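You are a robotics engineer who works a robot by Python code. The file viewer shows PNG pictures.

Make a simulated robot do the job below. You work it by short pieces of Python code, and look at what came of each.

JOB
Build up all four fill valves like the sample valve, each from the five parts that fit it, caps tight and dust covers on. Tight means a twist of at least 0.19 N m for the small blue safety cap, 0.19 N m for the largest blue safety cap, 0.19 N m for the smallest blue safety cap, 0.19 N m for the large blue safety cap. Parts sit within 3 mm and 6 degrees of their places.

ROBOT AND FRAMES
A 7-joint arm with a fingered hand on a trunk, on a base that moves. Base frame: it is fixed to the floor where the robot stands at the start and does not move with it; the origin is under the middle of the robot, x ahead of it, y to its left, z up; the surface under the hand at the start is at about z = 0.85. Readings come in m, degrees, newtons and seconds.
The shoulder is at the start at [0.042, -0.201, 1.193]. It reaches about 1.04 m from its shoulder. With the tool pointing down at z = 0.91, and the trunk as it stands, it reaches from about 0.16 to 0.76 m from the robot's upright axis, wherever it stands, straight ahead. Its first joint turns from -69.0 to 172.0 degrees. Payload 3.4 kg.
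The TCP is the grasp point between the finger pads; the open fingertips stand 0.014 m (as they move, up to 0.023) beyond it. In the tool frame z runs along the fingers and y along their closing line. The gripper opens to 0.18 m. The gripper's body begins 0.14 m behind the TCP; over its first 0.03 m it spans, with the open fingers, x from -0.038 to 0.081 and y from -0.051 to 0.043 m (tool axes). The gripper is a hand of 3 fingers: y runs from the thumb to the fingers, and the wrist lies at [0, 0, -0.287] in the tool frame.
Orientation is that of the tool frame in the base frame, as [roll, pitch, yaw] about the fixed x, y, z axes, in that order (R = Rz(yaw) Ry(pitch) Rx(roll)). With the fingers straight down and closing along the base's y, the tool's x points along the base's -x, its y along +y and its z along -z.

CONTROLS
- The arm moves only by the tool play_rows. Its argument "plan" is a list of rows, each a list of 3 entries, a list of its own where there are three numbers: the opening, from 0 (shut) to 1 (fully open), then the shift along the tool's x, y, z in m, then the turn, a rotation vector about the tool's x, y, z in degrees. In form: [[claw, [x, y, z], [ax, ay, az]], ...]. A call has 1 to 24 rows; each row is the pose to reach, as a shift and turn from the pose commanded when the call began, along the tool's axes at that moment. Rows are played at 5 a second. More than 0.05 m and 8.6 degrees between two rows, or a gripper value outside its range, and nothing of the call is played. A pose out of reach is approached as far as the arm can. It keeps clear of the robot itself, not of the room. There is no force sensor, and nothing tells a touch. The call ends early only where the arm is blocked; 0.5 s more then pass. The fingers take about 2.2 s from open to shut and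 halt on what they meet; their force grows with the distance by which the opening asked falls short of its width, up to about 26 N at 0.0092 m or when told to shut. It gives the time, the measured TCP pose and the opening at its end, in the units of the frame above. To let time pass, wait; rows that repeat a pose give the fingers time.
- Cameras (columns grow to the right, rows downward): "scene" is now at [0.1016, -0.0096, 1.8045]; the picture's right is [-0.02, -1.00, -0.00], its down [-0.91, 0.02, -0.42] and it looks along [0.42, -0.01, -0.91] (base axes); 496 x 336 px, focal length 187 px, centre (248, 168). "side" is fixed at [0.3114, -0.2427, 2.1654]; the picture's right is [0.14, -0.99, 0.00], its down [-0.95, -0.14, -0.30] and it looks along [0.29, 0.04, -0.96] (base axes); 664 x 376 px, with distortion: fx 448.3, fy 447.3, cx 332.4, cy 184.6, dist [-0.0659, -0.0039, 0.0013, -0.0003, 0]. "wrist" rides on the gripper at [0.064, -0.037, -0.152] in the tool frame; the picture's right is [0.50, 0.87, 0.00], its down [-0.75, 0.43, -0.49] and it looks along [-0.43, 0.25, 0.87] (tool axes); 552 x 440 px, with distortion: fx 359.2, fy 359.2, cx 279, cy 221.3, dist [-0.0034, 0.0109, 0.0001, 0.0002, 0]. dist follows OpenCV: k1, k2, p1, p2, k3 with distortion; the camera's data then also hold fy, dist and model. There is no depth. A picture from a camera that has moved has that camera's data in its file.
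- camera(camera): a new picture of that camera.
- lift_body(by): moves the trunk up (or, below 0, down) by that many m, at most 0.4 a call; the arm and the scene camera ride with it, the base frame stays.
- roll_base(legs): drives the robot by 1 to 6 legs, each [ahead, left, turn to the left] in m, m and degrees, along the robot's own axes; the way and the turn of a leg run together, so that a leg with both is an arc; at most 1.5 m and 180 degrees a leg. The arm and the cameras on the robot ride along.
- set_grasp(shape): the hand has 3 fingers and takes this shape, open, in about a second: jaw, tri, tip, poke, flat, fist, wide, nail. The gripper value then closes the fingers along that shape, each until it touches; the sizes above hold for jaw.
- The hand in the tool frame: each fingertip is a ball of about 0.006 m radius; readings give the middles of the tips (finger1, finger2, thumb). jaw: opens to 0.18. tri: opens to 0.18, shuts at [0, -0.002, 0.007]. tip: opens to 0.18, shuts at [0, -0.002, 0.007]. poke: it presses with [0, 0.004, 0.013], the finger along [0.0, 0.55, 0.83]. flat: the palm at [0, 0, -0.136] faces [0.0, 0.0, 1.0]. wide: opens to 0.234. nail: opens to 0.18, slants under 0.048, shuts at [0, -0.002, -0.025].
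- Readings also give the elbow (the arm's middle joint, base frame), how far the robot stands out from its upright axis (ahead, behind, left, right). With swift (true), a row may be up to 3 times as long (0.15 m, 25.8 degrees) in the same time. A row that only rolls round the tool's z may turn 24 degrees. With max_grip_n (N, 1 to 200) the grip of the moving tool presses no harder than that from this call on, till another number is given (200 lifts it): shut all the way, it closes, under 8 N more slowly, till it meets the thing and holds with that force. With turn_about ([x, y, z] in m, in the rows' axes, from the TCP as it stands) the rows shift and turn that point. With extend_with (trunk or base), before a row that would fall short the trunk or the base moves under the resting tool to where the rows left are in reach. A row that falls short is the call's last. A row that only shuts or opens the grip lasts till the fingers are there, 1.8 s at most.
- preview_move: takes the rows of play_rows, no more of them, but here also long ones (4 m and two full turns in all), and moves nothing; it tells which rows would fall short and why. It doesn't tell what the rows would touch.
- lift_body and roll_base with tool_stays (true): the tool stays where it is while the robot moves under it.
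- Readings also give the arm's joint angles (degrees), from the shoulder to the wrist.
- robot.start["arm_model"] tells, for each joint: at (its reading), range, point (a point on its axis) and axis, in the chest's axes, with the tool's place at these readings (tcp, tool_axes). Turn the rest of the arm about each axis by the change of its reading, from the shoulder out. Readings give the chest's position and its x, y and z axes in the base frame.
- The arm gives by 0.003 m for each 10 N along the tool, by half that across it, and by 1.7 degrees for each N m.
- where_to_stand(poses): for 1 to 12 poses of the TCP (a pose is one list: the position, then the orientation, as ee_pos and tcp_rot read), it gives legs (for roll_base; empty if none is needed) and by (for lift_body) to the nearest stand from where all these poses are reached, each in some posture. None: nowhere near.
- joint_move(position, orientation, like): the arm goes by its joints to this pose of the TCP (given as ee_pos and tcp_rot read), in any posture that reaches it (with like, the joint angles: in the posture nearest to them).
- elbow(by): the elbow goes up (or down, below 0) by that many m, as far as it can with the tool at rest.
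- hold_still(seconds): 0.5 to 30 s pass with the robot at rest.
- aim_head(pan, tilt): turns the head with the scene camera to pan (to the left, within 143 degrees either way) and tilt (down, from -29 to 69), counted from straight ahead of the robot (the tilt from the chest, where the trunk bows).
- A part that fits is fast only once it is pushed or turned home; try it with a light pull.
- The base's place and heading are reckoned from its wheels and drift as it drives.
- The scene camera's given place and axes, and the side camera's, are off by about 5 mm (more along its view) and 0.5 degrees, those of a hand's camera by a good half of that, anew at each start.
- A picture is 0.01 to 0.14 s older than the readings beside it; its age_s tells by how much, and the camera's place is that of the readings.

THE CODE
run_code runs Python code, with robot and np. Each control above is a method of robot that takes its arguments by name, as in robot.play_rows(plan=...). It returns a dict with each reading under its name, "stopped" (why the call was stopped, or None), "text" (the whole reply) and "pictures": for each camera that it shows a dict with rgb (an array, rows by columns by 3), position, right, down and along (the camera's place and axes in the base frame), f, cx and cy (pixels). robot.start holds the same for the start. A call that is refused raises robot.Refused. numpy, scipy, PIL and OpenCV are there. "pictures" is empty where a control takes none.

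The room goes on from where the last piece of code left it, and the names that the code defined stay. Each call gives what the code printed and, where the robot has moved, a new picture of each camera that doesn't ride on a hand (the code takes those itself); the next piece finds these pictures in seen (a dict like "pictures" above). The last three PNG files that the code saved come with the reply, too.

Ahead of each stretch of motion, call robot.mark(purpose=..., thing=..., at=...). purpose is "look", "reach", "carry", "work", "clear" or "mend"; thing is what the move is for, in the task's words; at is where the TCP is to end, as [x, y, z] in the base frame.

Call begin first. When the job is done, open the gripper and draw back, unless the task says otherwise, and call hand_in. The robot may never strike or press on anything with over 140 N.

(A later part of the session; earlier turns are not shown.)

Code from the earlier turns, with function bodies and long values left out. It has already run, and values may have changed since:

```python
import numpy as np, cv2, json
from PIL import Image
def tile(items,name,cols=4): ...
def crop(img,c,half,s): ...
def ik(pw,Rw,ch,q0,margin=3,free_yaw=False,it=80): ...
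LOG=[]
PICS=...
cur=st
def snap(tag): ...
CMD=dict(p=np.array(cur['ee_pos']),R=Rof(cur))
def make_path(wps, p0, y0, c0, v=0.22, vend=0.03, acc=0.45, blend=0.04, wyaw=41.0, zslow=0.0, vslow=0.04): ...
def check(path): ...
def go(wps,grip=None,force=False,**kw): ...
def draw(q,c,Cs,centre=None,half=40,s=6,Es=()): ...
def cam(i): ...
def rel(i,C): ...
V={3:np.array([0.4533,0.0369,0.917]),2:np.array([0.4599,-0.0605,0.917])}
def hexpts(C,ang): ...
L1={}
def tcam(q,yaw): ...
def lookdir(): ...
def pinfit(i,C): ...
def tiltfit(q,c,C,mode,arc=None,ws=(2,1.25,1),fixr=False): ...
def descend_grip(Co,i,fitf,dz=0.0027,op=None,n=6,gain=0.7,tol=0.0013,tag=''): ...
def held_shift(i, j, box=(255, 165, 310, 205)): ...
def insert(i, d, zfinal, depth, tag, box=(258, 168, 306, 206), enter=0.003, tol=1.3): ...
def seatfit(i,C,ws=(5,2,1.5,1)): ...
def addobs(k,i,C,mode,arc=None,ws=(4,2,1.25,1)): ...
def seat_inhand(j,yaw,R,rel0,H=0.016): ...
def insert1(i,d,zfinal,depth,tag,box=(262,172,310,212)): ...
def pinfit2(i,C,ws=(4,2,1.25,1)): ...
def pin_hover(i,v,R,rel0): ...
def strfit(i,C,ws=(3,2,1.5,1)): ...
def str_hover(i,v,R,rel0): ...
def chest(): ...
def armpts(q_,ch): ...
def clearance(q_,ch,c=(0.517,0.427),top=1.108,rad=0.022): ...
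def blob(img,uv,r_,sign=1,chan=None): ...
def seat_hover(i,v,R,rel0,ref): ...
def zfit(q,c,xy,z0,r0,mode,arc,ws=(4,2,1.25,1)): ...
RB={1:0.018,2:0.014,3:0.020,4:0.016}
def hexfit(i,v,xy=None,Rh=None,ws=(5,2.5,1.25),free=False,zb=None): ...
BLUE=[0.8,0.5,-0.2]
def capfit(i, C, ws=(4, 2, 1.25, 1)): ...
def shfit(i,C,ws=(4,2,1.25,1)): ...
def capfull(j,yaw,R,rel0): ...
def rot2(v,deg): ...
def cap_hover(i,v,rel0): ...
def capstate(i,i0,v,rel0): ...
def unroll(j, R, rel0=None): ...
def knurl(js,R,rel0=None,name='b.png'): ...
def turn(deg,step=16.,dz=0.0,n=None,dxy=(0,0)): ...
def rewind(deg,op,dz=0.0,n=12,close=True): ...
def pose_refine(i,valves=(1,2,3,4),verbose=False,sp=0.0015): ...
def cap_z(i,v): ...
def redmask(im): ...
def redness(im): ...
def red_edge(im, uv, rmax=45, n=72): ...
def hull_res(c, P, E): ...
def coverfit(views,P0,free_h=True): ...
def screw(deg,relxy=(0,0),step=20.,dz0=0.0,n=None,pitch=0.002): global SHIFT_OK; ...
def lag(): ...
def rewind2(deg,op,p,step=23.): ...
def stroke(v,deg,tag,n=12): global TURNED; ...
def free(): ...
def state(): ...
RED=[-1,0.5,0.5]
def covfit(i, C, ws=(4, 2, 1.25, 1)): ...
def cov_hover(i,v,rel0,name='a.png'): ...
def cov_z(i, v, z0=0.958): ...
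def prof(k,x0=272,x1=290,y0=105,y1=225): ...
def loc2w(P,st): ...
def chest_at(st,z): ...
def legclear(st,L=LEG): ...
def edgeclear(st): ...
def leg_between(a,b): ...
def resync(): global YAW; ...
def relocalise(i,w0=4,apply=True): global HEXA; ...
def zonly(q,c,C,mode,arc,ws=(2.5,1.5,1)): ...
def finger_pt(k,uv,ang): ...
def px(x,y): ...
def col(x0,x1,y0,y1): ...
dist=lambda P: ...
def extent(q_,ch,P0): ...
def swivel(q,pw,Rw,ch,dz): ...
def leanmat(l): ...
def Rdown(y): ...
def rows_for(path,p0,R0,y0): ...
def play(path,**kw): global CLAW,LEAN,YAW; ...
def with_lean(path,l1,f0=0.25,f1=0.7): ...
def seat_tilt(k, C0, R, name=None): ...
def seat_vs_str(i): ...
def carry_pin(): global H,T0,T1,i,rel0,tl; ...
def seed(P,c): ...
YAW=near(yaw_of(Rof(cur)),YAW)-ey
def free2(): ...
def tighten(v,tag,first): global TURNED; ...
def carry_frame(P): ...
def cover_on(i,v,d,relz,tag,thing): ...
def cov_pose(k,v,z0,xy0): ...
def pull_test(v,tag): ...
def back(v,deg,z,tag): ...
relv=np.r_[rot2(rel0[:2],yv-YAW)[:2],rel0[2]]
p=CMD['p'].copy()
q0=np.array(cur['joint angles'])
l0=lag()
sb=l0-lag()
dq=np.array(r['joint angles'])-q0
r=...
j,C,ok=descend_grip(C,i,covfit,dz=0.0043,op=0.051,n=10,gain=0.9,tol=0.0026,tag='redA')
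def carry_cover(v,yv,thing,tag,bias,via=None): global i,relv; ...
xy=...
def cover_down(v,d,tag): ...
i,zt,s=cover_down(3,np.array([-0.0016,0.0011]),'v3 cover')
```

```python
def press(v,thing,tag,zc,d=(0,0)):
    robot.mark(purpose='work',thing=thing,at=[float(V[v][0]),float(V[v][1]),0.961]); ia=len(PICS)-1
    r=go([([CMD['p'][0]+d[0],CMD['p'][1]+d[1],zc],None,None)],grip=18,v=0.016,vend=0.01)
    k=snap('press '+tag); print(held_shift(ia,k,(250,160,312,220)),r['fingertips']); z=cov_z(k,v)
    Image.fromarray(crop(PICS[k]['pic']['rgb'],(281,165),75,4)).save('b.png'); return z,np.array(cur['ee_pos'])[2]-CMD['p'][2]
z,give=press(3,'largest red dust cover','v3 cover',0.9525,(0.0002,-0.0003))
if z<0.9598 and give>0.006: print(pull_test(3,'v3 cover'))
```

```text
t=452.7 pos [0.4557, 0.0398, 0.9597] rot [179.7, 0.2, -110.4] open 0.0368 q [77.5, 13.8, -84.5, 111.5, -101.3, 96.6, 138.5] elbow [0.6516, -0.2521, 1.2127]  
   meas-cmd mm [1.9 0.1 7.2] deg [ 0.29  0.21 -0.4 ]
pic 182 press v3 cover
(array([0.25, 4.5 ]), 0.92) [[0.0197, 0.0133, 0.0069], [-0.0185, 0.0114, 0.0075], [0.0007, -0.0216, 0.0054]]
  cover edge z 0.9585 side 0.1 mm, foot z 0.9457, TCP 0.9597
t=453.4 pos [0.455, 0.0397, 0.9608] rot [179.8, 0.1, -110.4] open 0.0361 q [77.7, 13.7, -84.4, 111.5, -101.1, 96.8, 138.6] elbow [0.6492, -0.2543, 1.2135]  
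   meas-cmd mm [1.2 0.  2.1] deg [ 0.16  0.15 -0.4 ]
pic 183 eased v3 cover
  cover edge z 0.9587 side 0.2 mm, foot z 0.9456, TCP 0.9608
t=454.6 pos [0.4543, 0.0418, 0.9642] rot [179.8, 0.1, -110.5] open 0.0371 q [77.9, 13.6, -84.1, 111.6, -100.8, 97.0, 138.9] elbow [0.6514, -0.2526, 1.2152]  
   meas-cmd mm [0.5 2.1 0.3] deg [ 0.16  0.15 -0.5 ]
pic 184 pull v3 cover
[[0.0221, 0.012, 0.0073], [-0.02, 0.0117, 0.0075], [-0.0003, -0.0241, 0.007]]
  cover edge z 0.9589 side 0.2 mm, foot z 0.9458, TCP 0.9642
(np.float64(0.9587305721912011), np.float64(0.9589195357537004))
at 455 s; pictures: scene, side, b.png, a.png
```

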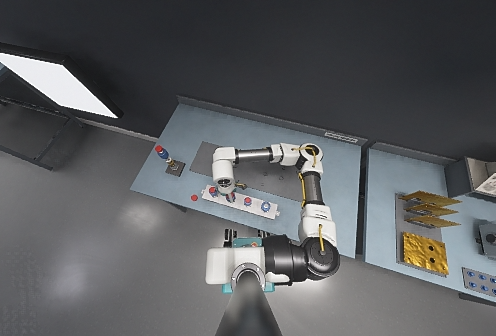

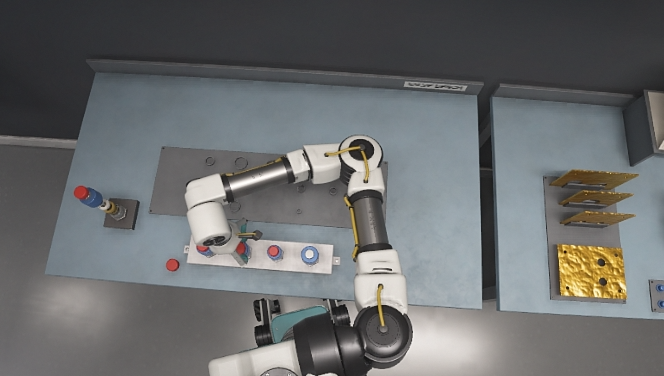

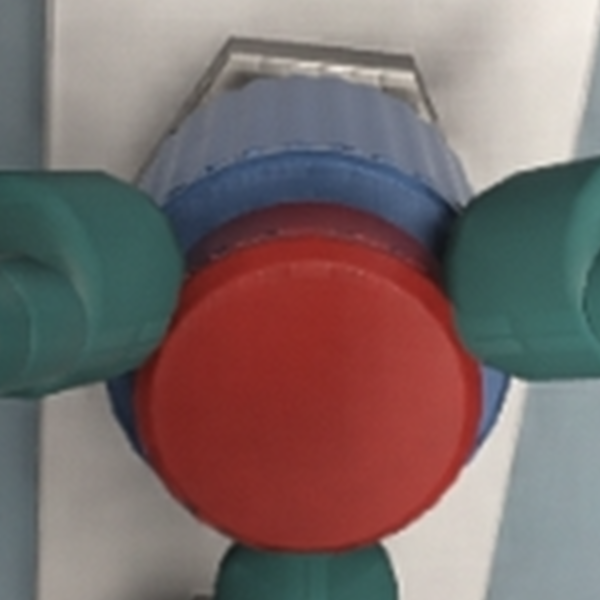

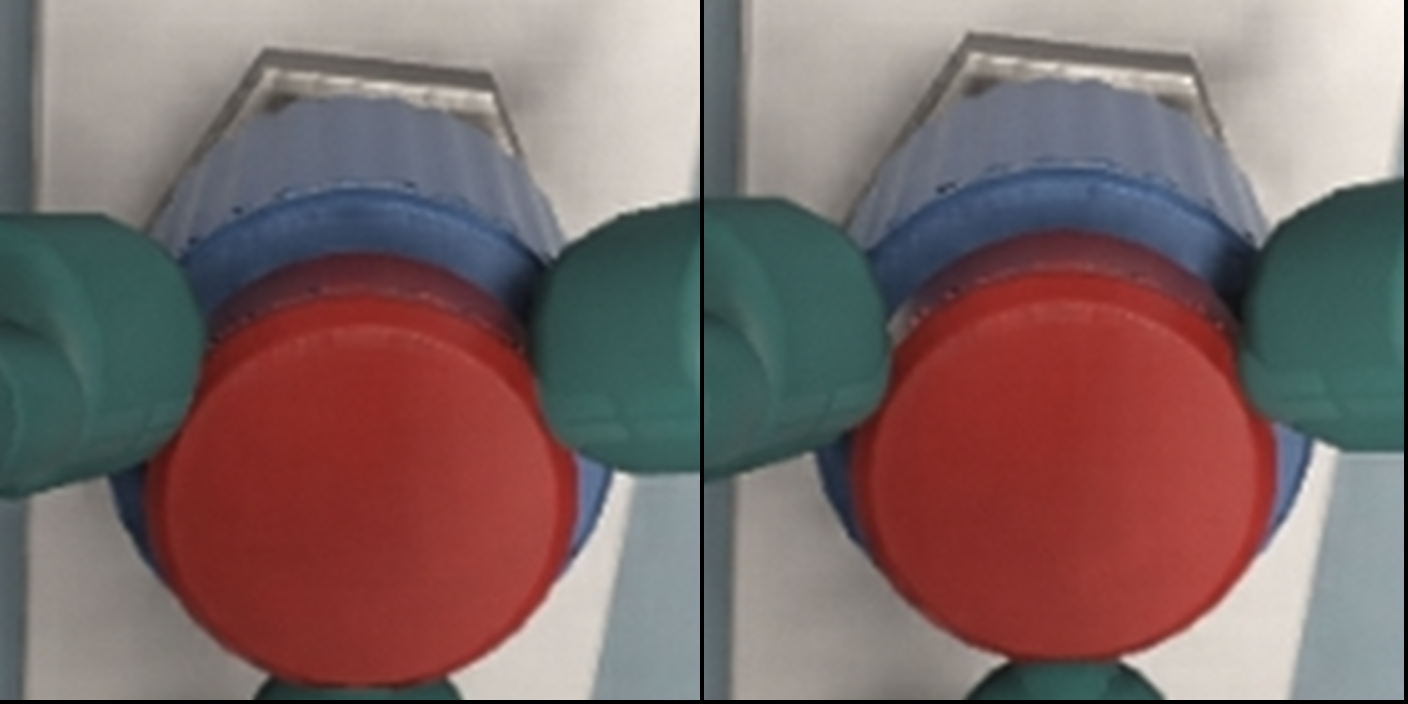

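```python
A=np.array([0.3906,0.2450]); p=CMD['p'].copy(); R=RB[1]
wps=[([p[0],p[1],1.008],None,None),([A[0]+0.003,A[1]-0.005,1.0],262,0.05),([A[0]-0.0008,A[1]-0.0015,0.894],None,None)]
path=make_path(wps,p,YAW,0.053/0.18,blend=[0.022,0.035],zslow=0.012,vslow=0.03,vend=0.015); t=check(np.vstack([path,np.r_[A,0.867,262,0.3]])); print(t)
q=np.array(cur['joint angles']); ch=chest()
for x in list(path)+[np.r_[A,0.867,262,0]]: q,e=ik(x[:3],Rdown(x[3]),ch,q,margin=1)
cl=clearance(q,ch,c=(0.518,0.431)); print(q.round(),e,cl)
if t.startswith('every') and cl[0].min()>0.05:
    robot.mark(purpose='clear',thing='largest red dust cover',at=[float(p[0]),float(p[1]),1.0]); play(np.array([np.r_[p,YAW,0.053/0.18]]),max_grip_n=6)
    robot.mark(purpose='reach',thing='large red dust cover',at=[float(A[0]),float(A[1]),0.868]); r=play(path)
    i=snap('hover redC'); C,m=covfit(i,[A[0],A[1],0.864,R-0.0002],ws=(8,4,2,1.25,1)); print(C,m,rel(i,C)*1e3)
    Image.fromarray(draw(PICS[i],cam(i),[C],centre=(281,170),half=165,s=3)).save('a.png')
```

```text
every row is in reach
[  73.  -17.  -93.   70. -107.   87.  118.] 3.267653764845718e-06 (array([0.1  , 0.125, 0.441, 0.157]), array([ 0.545, -0.075,  1.185]), np.float64(0.066))
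t=456.0 pos [0.4541, 0.0422, 0.9654] rot [179.7, 0.2, -110.5] open 0.0521 q [78.0, 13.6, -84.0, 111.7, -100.8, 97.0, 138.8] elbow [0.6514, -0.2526, 1.2152]  
   meas-cmd mm [0.3 2.5 1.5] deg [ 0.29  0.21 -0.5 ]
t=459.6 pos [0.3922, 0.245, 0.8958] rot [180.0, 0.0, -98.1] open 0.0501 q [75.6, -16.9, -91.3, 72.0, -105.0, 88.6, 119.3] elbow [0.5503, -0.0737, 1.2031]  
   meas-cmd mm [2.4 1.5 1.8] deg [ 0.   0.  -0.1]
pic 185 hover redC
[0.3902 0.2439 0.864  0.0179] 0.15380059787239073 [ -1.9997  -1.1002 -31.8   ]
at 460 s; pictures: scene, side, a.png
```

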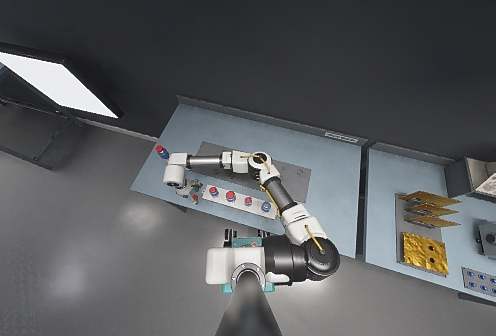

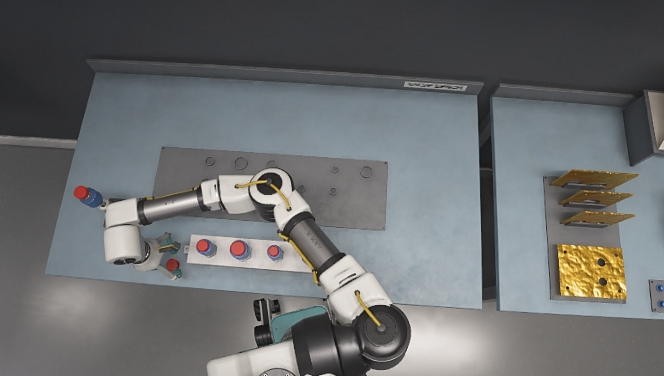

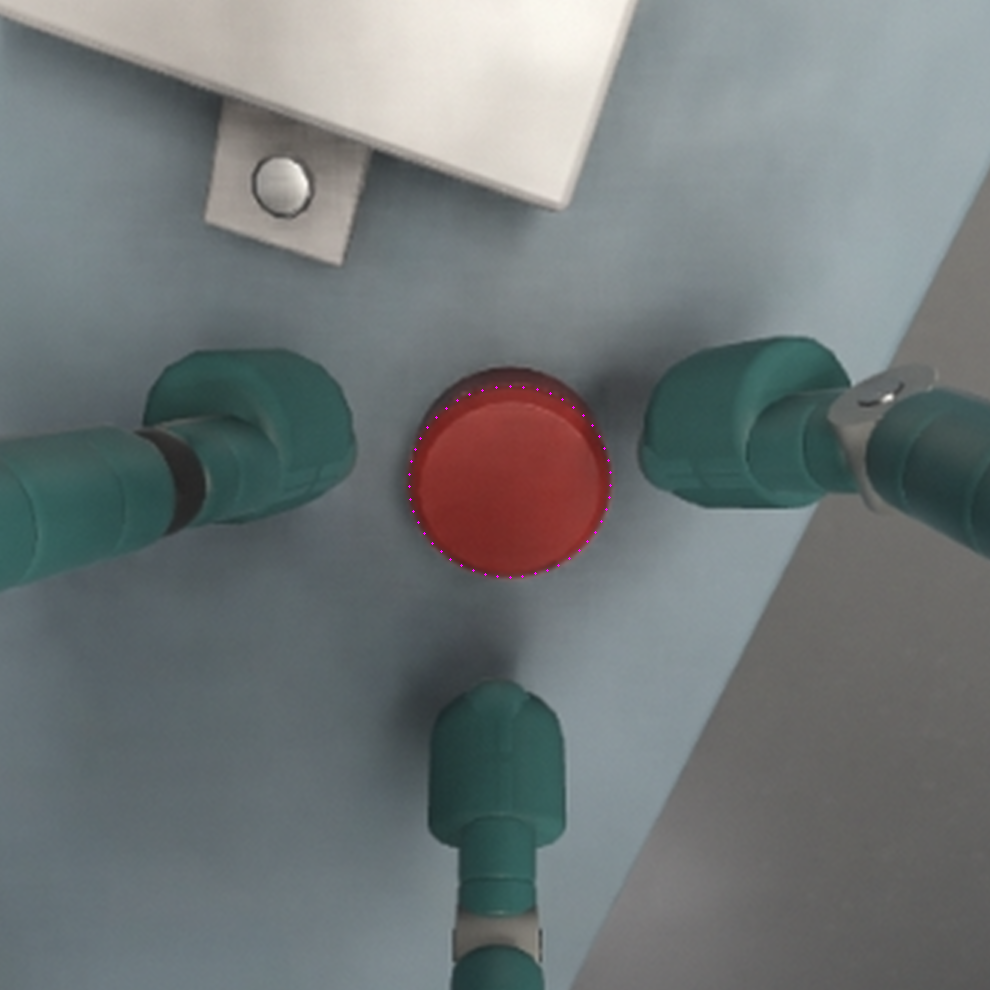

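```python
j,C,ok=descend_grip(C,i,covfit,dz=0.0037,op=0.047,n=10,gain=0.8,tol=0.0026,tag='redC')
V[1][:2]=[0.4676,-0.1550]
if ok: xy,T_,F_,S_=carry_cover(1,255,'large red dust cover','v1 cover',(0.0003,0.0012),via=[([CMD['p'][0],CMD['p'][1],1.006],None,None)])
```

```text
t=460.9 pos [0.3907, 0.2447, 0.8692] rot [180.0, -0.1, -98.1] open 0.0467 q [73.5, -17.2, -93.2, 70.6, -106.4, 86.5, 118.8] elbow [0.5447, -0.0759, 1.1875]  
   meas-cmd mm [2.5 2.1 2.7] deg [-0.1   0.01 -0.1 ]
pic 186 at redC
[0.3911 0.2436 0.864  0.0179] 0.14 [ 0.372 -1.082 -5.2  ]
t=462.0 pos [0.3907, 0.2446, 0.8692] rot [180.0, 0.0, -98.1] open 0.0331 q [73.5, -17.2, -93.2, 70.7, -106.4, 86.5, 118.8] elbow [0.5447, -0.0759, 1.1875]  
   meas-cmd mm [2.5 2.  2.7] deg [ 0.   0.  -0.1]
[[0.0202, 0.0112, 0.0068], [-0.0168, 0.0099, 0.0069], [-0.0001, -0.021, 0.0053]]
pic 187 grip redC
[0.3897 0.2432 0.864  0.018 ] 0.13 [-1.0197 -1.384  -5.2   ]
t=466.5 pos [0.4701, -0.1552, 0.9795] rot [179.6, -0.1, -105.1] open 0.033 q [79.5, 44.8, -83.4, 138.3, -96.3, 95.1, 129.7] elbow [0.645, -0.4596, 1.2416]  
   meas-cmd mm [ 1.6 -0.2  1. ] deg [ 0.01  0.41 -0.1 ]
pic 188 hover v1 cover
(array([-0.25,  0.  ]), 0.76) [[0.0198, 0.0111, 0.0071], [-0.0168, 0.0099, 0.0069], [-0.0001, -0.021, 0.0053]]
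cover top [-1.2 -1.1 -5.2 17.9] 0.12 foot [ -1.   -1.8 -17.   17.7] 0.12
cover [ 0.4689 -0.1563  0.9743  0.0179] cap foot [ 0.4672 -0.157   0.9071  0.0235] 0.19 11 hex [ 0.4683 -0.1569] 0.11 24 V [ 0.4676 -0.155 ]
[-0.5577 -0.5291] [-1.6566 -0.6583]
at 466 s; pictures: scene, side, a.png, b.png
```

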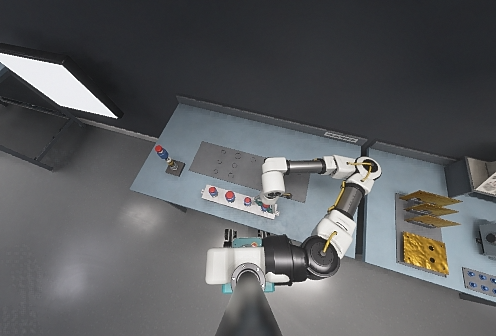

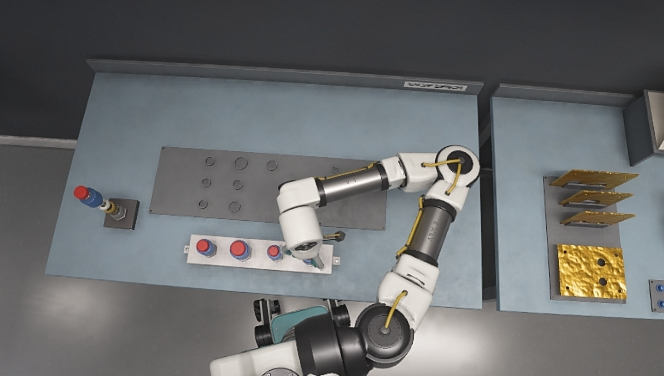

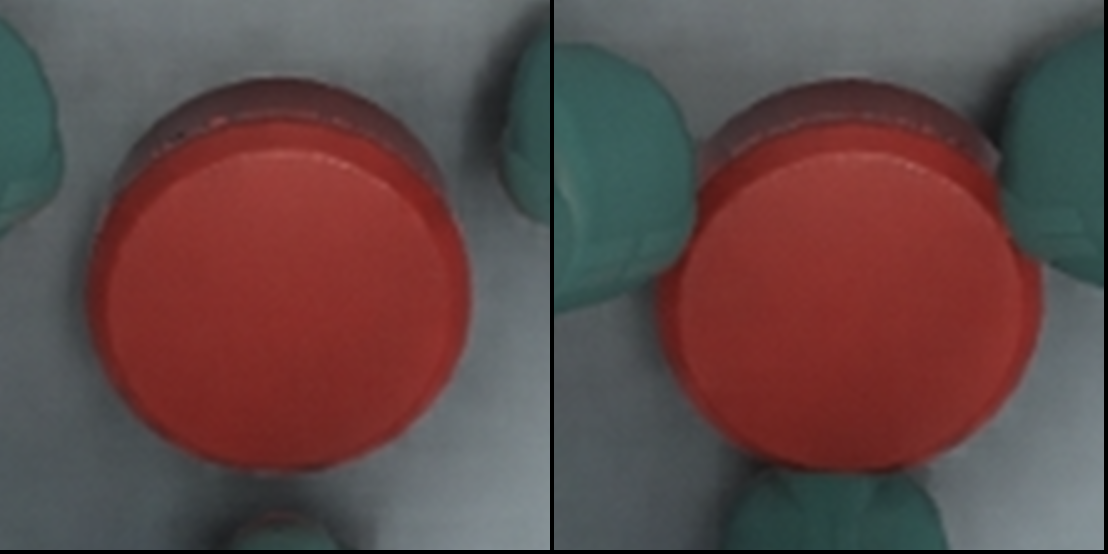

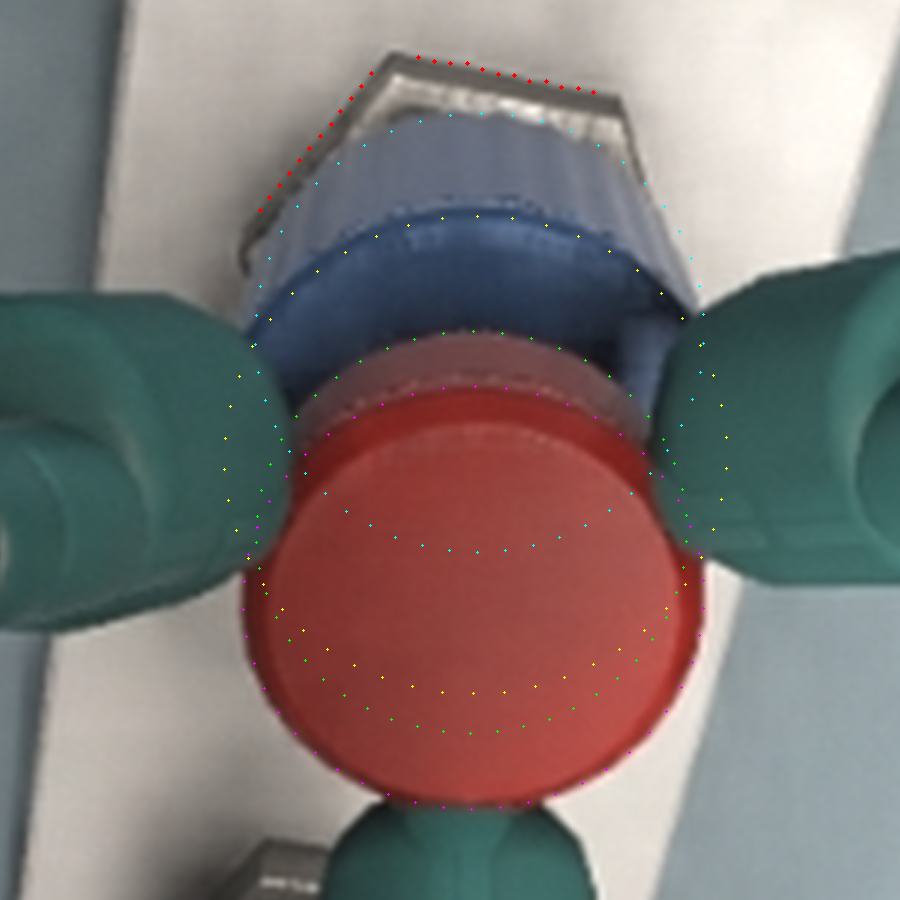

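```python
V[1][:2]=xy
i,zt,s=cover_down(1,np.array([-0.0005,-0.0005]),'v1 cover')
if zt<0.9635 and np.linalg.norm(s)<1.5:
    z,give=press(1,'large red dust cover','v1 cover',0.9515)
    if z<0.9598 and give>0.006: print(pull_test(1,'v1 cover'))
```

```text
t=467.8 pos [0.4693, -0.1541, 0.9658] rot [179.7, -0.1, -105.1] open 0.033 q [78.6, 44.8, -85.4, 138.1, -98.6, 93.9, 129.6] elbow [0.6444, -0.4589, 1.2372]  
   meas-cmd mm [1.3 1.4 0.9] deg [-0.02  0.32 -0.1 ]
pic 189 on v1 cover
[ 0.   -0.25] 0.98 [[0.0198, 0.0111, 0.0071], [-0.0171, 0.01, 0.0072], [-0.0001, -0.021, 0.0053]]
  cover edge z 0.9623 side 0.2 mm, foot z 0.9499, TCP 0.9658
189 top [ 0.4682 -0.1555  0.9606  0.0179] 0.16 flat [ 0.4681 -0.1552  0.9626  0.0158] [-0.3 -0.5] 0.14 foot-top along look, side [-0.07 -0.06] 0.12 hex [ 0.4686 -0.1563]
edge by TCP 0.9606
t=469.2 pos [0.4683, -0.1538, 0.9588] rot [179.7, 0.0, -105.1] open 0.0336 q [77.8, 44.9, -85.9, 137.9, -99.8, 93.5, 129.3] elbow [0.6407, -0.4587, 1.228]  
   meas-cmd mm [0.3 1.7 7.3] deg [ 0.08  0.29 -0.1 ]
pic 190 press v1 cover
(array([-0.25,  3.5 ]), 0.85) [[0.0188, 0.0106, 0.0067], [-0.0175, 0.0093, 0.0058], [-0.0005, -0.0203, 0.0055]]
  cover edge z 0.9584 side -0.1 mm, foot z 0.9452, TCP 0.9588
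t=469.8 pos [0.4675, -0.1535, 0.9601] rot [179.7, -0.1, -105.1] open 0.0337 q [77.9, 44.8, -85.8, 137.8, -99.6, 93.7, 129.4] elbow [0.6407, -0.4587, 1.228]  
   meas-cmd mm [-0.5  2.   2.3] deg [-0.02  0.32 -0.1 ]
pic 191 eased v1 cover
  (hex doubtful) [ 0.4691 -0.1551] 0.26236552694406906
  cover edge z 0.9618 side 1.4 mm, foot z 0.9521, TCP 0.9601
t=471.0 pos [0.4678, -0.1534, 0.9638] rot [179.6, -0.1, -105.1] open 0.0332 q [78.2, 44.7, -85.4, 138.0, -99.1, 93.9, 129.5] elbow [0.645, -0.4582, 1.2315]  
   meas-cmd mm [-0.2  2.1  0.8] deg [ 0.01  0.41 -0.1 ]
pic 192 pull v1 cover
[[0.0205, 0.0121, 0.0074], [-0.0183, 0.0098, 0.0068], [-0.0004, -0.0224, 0.0071]]
  cover edge z 0.9591 side 0.0 mm, foot z 0.9458, TCP 0.9638
(np.float64(0.9618464876580203), np.float64(0.9590715022482451))
at 471 s; pictures: scene, side, b.png, a.png
```

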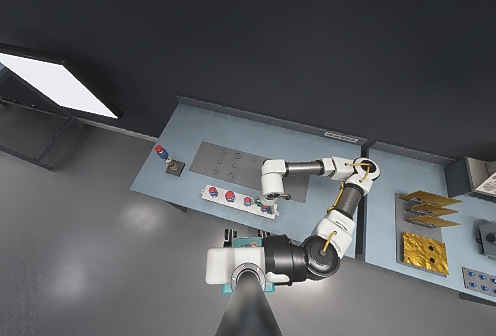

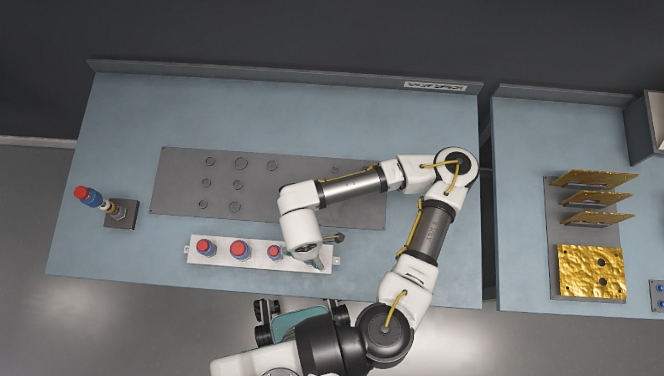

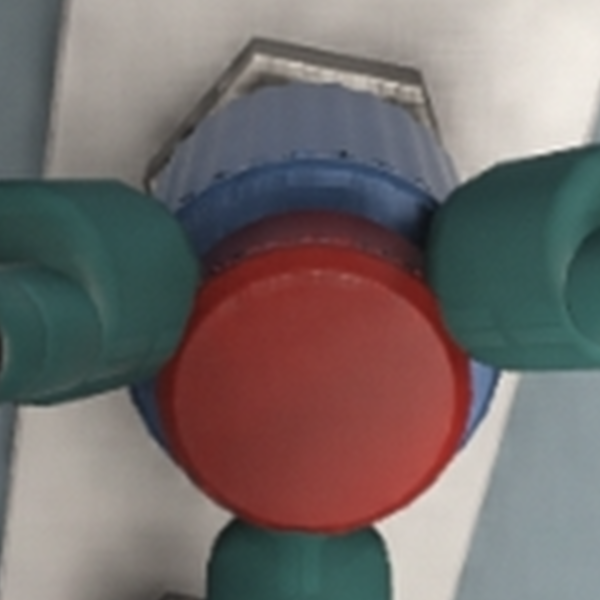

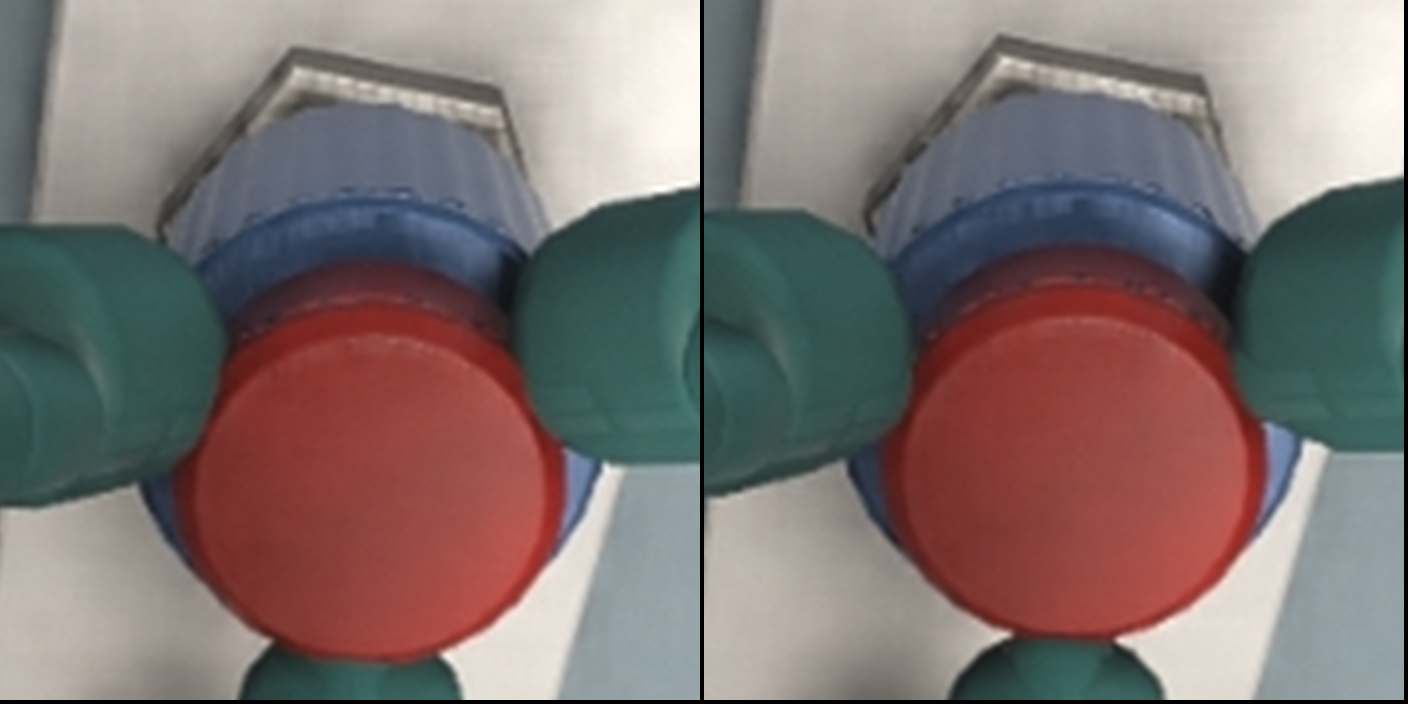

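```python
p=CMD['p'].copy()
robot.mark(purpose='clear',thing='large red dust cover',at=[0.58,-0.27,1.07])
play(np.array([np.r_[p,YAW,0.05/0.18]]),max_grip_n=200)
r=go([([p[0],p[1],1.015],None,0.06),([0.58,-0.27,1.07],240,0.18)],blend=0.025,vend=0.03)
i=snap('final'); print(r['text'])
Image.fromarray(cv2.resize(PICS[i]['pic']['rgb'],None,fx=2.2,fy=2.2,interpolation=cv2.INTER_CUBIC)).save('a.png')
```

```text
t=472.2 pos [0.4688, -0.1523, 0.964] rot [179.6, -0.1, -105.1] open 0.0494 q [78.3, 44.7, -85.3, 138.0, -98.9, 93.9, 129.5] elbow [0.645, -0.4582, 1.2315]  
   meas-cmd mm [0.8 3.2 1. ] deg [ 0.01  0.41 -0.1 ]
t=474.8 pos [0.5795, -0.2681, 1.0695] rot [179.9, -0.1, -120.2] open 0.1571 q [85.1, 72.2, -72.2, 130.4, -83.4, 100.8, 110.6] elbow [0.5533, -0.6117, 1.2928]  
   meas-cmd mm [-0.5  1.9 -0.5] deg [-0.04  0.14 -0.2 ]
pic 193 final
clock: 474.8
ee_pos: [0.5795, -0.2681, 1.0695]
tcp_rot: [179.9, -0.1, -120.2]
opening: 0.1571
shape: jaw
fingertips: [[0.0722, 0.0416, 0.0079], [-0.0727, 0.0416, 0.0076], [0.0003, -0.0833, 0.0078]]
joint angles: [85.1, 72.2, -72.2, 130.4, -83.4, 100.8, 110.6]
elbow: [0.5533, -0.6117, 1.2928]
joints allow a turn about the tool's z of: [60.0, -280.0]
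trunk travel left (down, up): [-0.401, 0.141]
robot x, y, heading: [0.1833, -0.1596, 21.7]
stands out: [0.434, 0.283, 0.266, 0.64]
chest position: [0.194, -0.1614, 1.2961]
chest axes: [[0.9279, 0.3725, -0.0162], [-0.3725, 0.928, 0.0051], [0.017, 0.0013, 0.9999]]
head pan, tilt: [-1.3, 65.2]
at 475 s; pictures: scene, side, a.png
```

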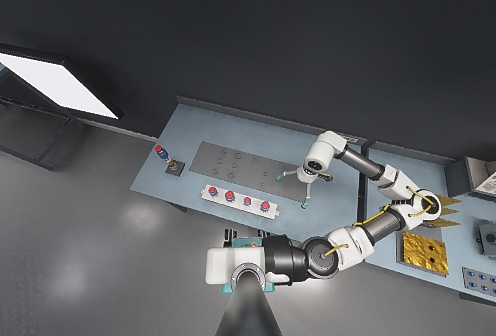

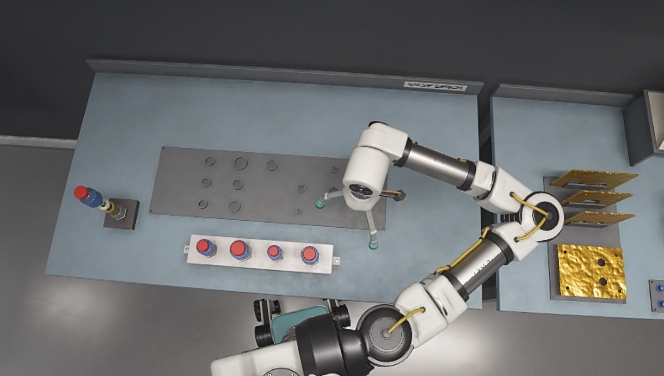

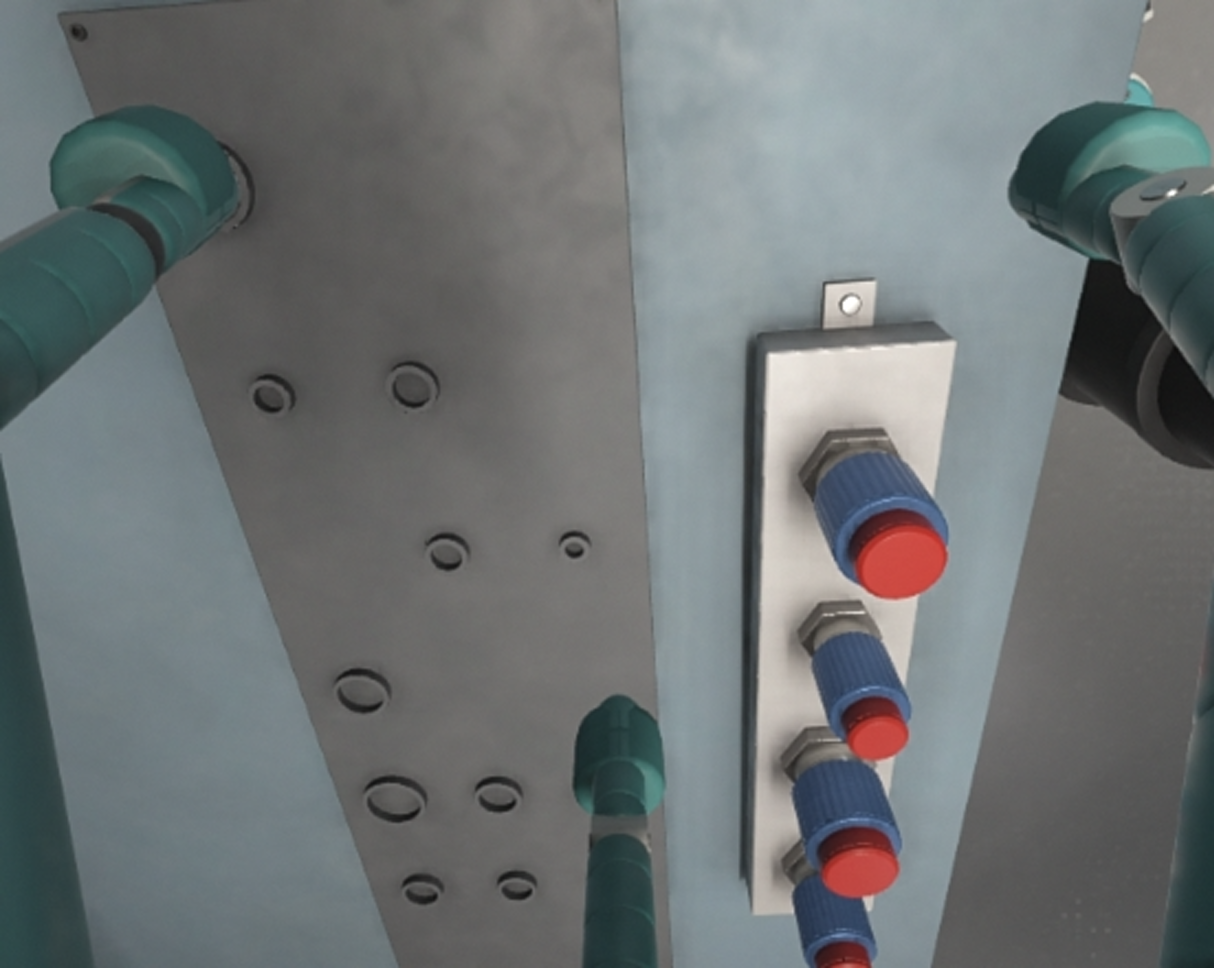

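```python
relocalise(i,w0=5); q=PICS[i]; c=cam(i); Cs=[]
for v in (1,2,3,4):
    R=RB[v]; xy=V[v][:2]; hx=hexfit(i,v,ws=(2.5,1.5,1.25))
    if v!=4 and hx[2]<0.2: xy=hx[0]
    a,m1=zonly(q,c,[*xy,0.9071,R+0.0055],BLUE,(0,50)); b,m2=zonly(q,c,[*xy,0.9457,R-0.0003],RED,(0,60))
    d,m3=zonly(q,c,[*xy,0.9607,R-0.0023],RED,(180,40)) if v!=4 else ([0,0,np.nan],0)
    print(v,'cap foot %.4f cover foot %.4f cover top %.4f'%(a[2],b[2],d[2]),m1,m2,m3); Cs+=[a,b]
Image.fromarray(draw(q,c,Cs,centre=(392,315),half=125,s=4)).save('a.png')
s0_=robot.start['pictures']['side']['rgb']; s1_=robot.camera(camera='side')['pictures']['side']['rgb']
Image.fromarray(cv2.resize(np.vstack([s0_[50:330],s1_[50:330]]),None,fx=2,fy=2,interpolation=cv2.INTER_CUBIC)).save('b.png')
print('calls that stopped early:',[(L['clock'],L['stopped']) for L in LOG if L.get('stopped')])
```

```text
n1 7 0.16 [-4.4  7.5]
n10 67 0.36 [1.1 0.3]
n3 72 0.07 [1.1 0.1]
n4 72 0.11 [ 1.1 -0. ]
n5 72 0.11 [0.9 0.1]
n6 72 0.13 [0.7 0. ]
n7 72 0.09 [ 1.2 -0. ]
n8 72 0.12 [ 1.4 -0.3]
n9 72 0.14 [ 1.3 -0.3]
h 3 19 0.04 [-1.7  0.4]
h 2 36 0.12 [ 1.  -0.7]
h 4 19 0.11 [-0.3 -3.7]
h 1 24 0.15 [-1.4  1.3]
drift [ 1.16 -0.31  0.07] res [0.1 0.1 0.2 0.  0.  0.1 0.1 0.  0.1 0.  0.2 0.1 0.2 0.1 1.9 0.4 0.1 0.2 1.1 1.5 2.2 1.3 0. ]
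1 cap foot 0.9072 cover foot 0.9459 cover top 0.9612 0.21 0.17 0.1
2 cap foot 0.9072 cover foot 0.9463 cover top 0.9610 0.19 0.13 0.21
3 cap foot 0.9068 cover foot 0.9464 cover top 0.9611 0.18 0.16 0.22
4 cap foot 0.9051 cover foot 0.9460 cover top nan 0.25 0.09 0
calls that stopped early: []
at 475 s; pictures: a.png, b.png
```

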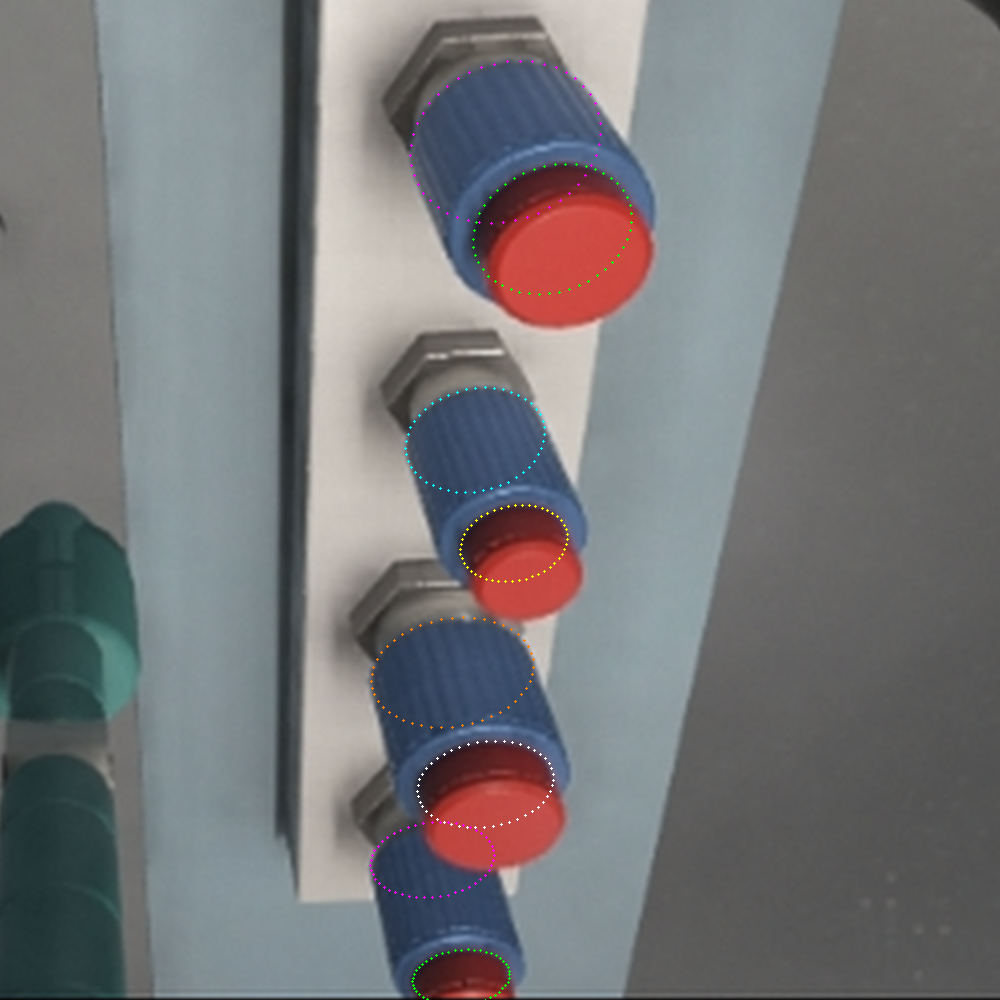

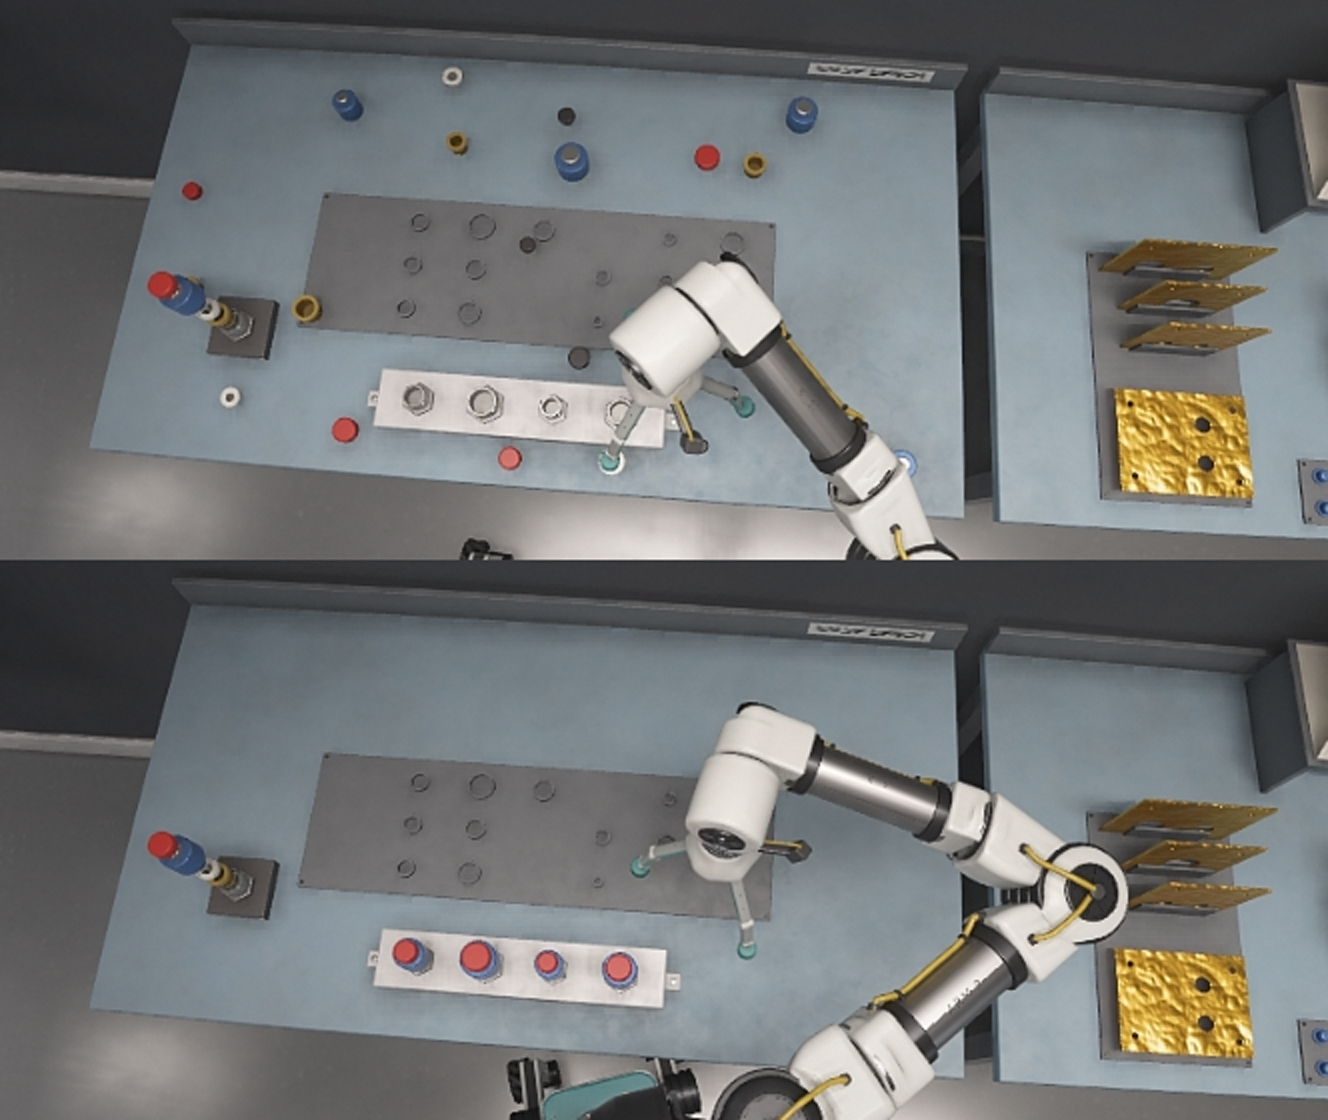

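Request:
hand_in()

```text
Handed in.
```

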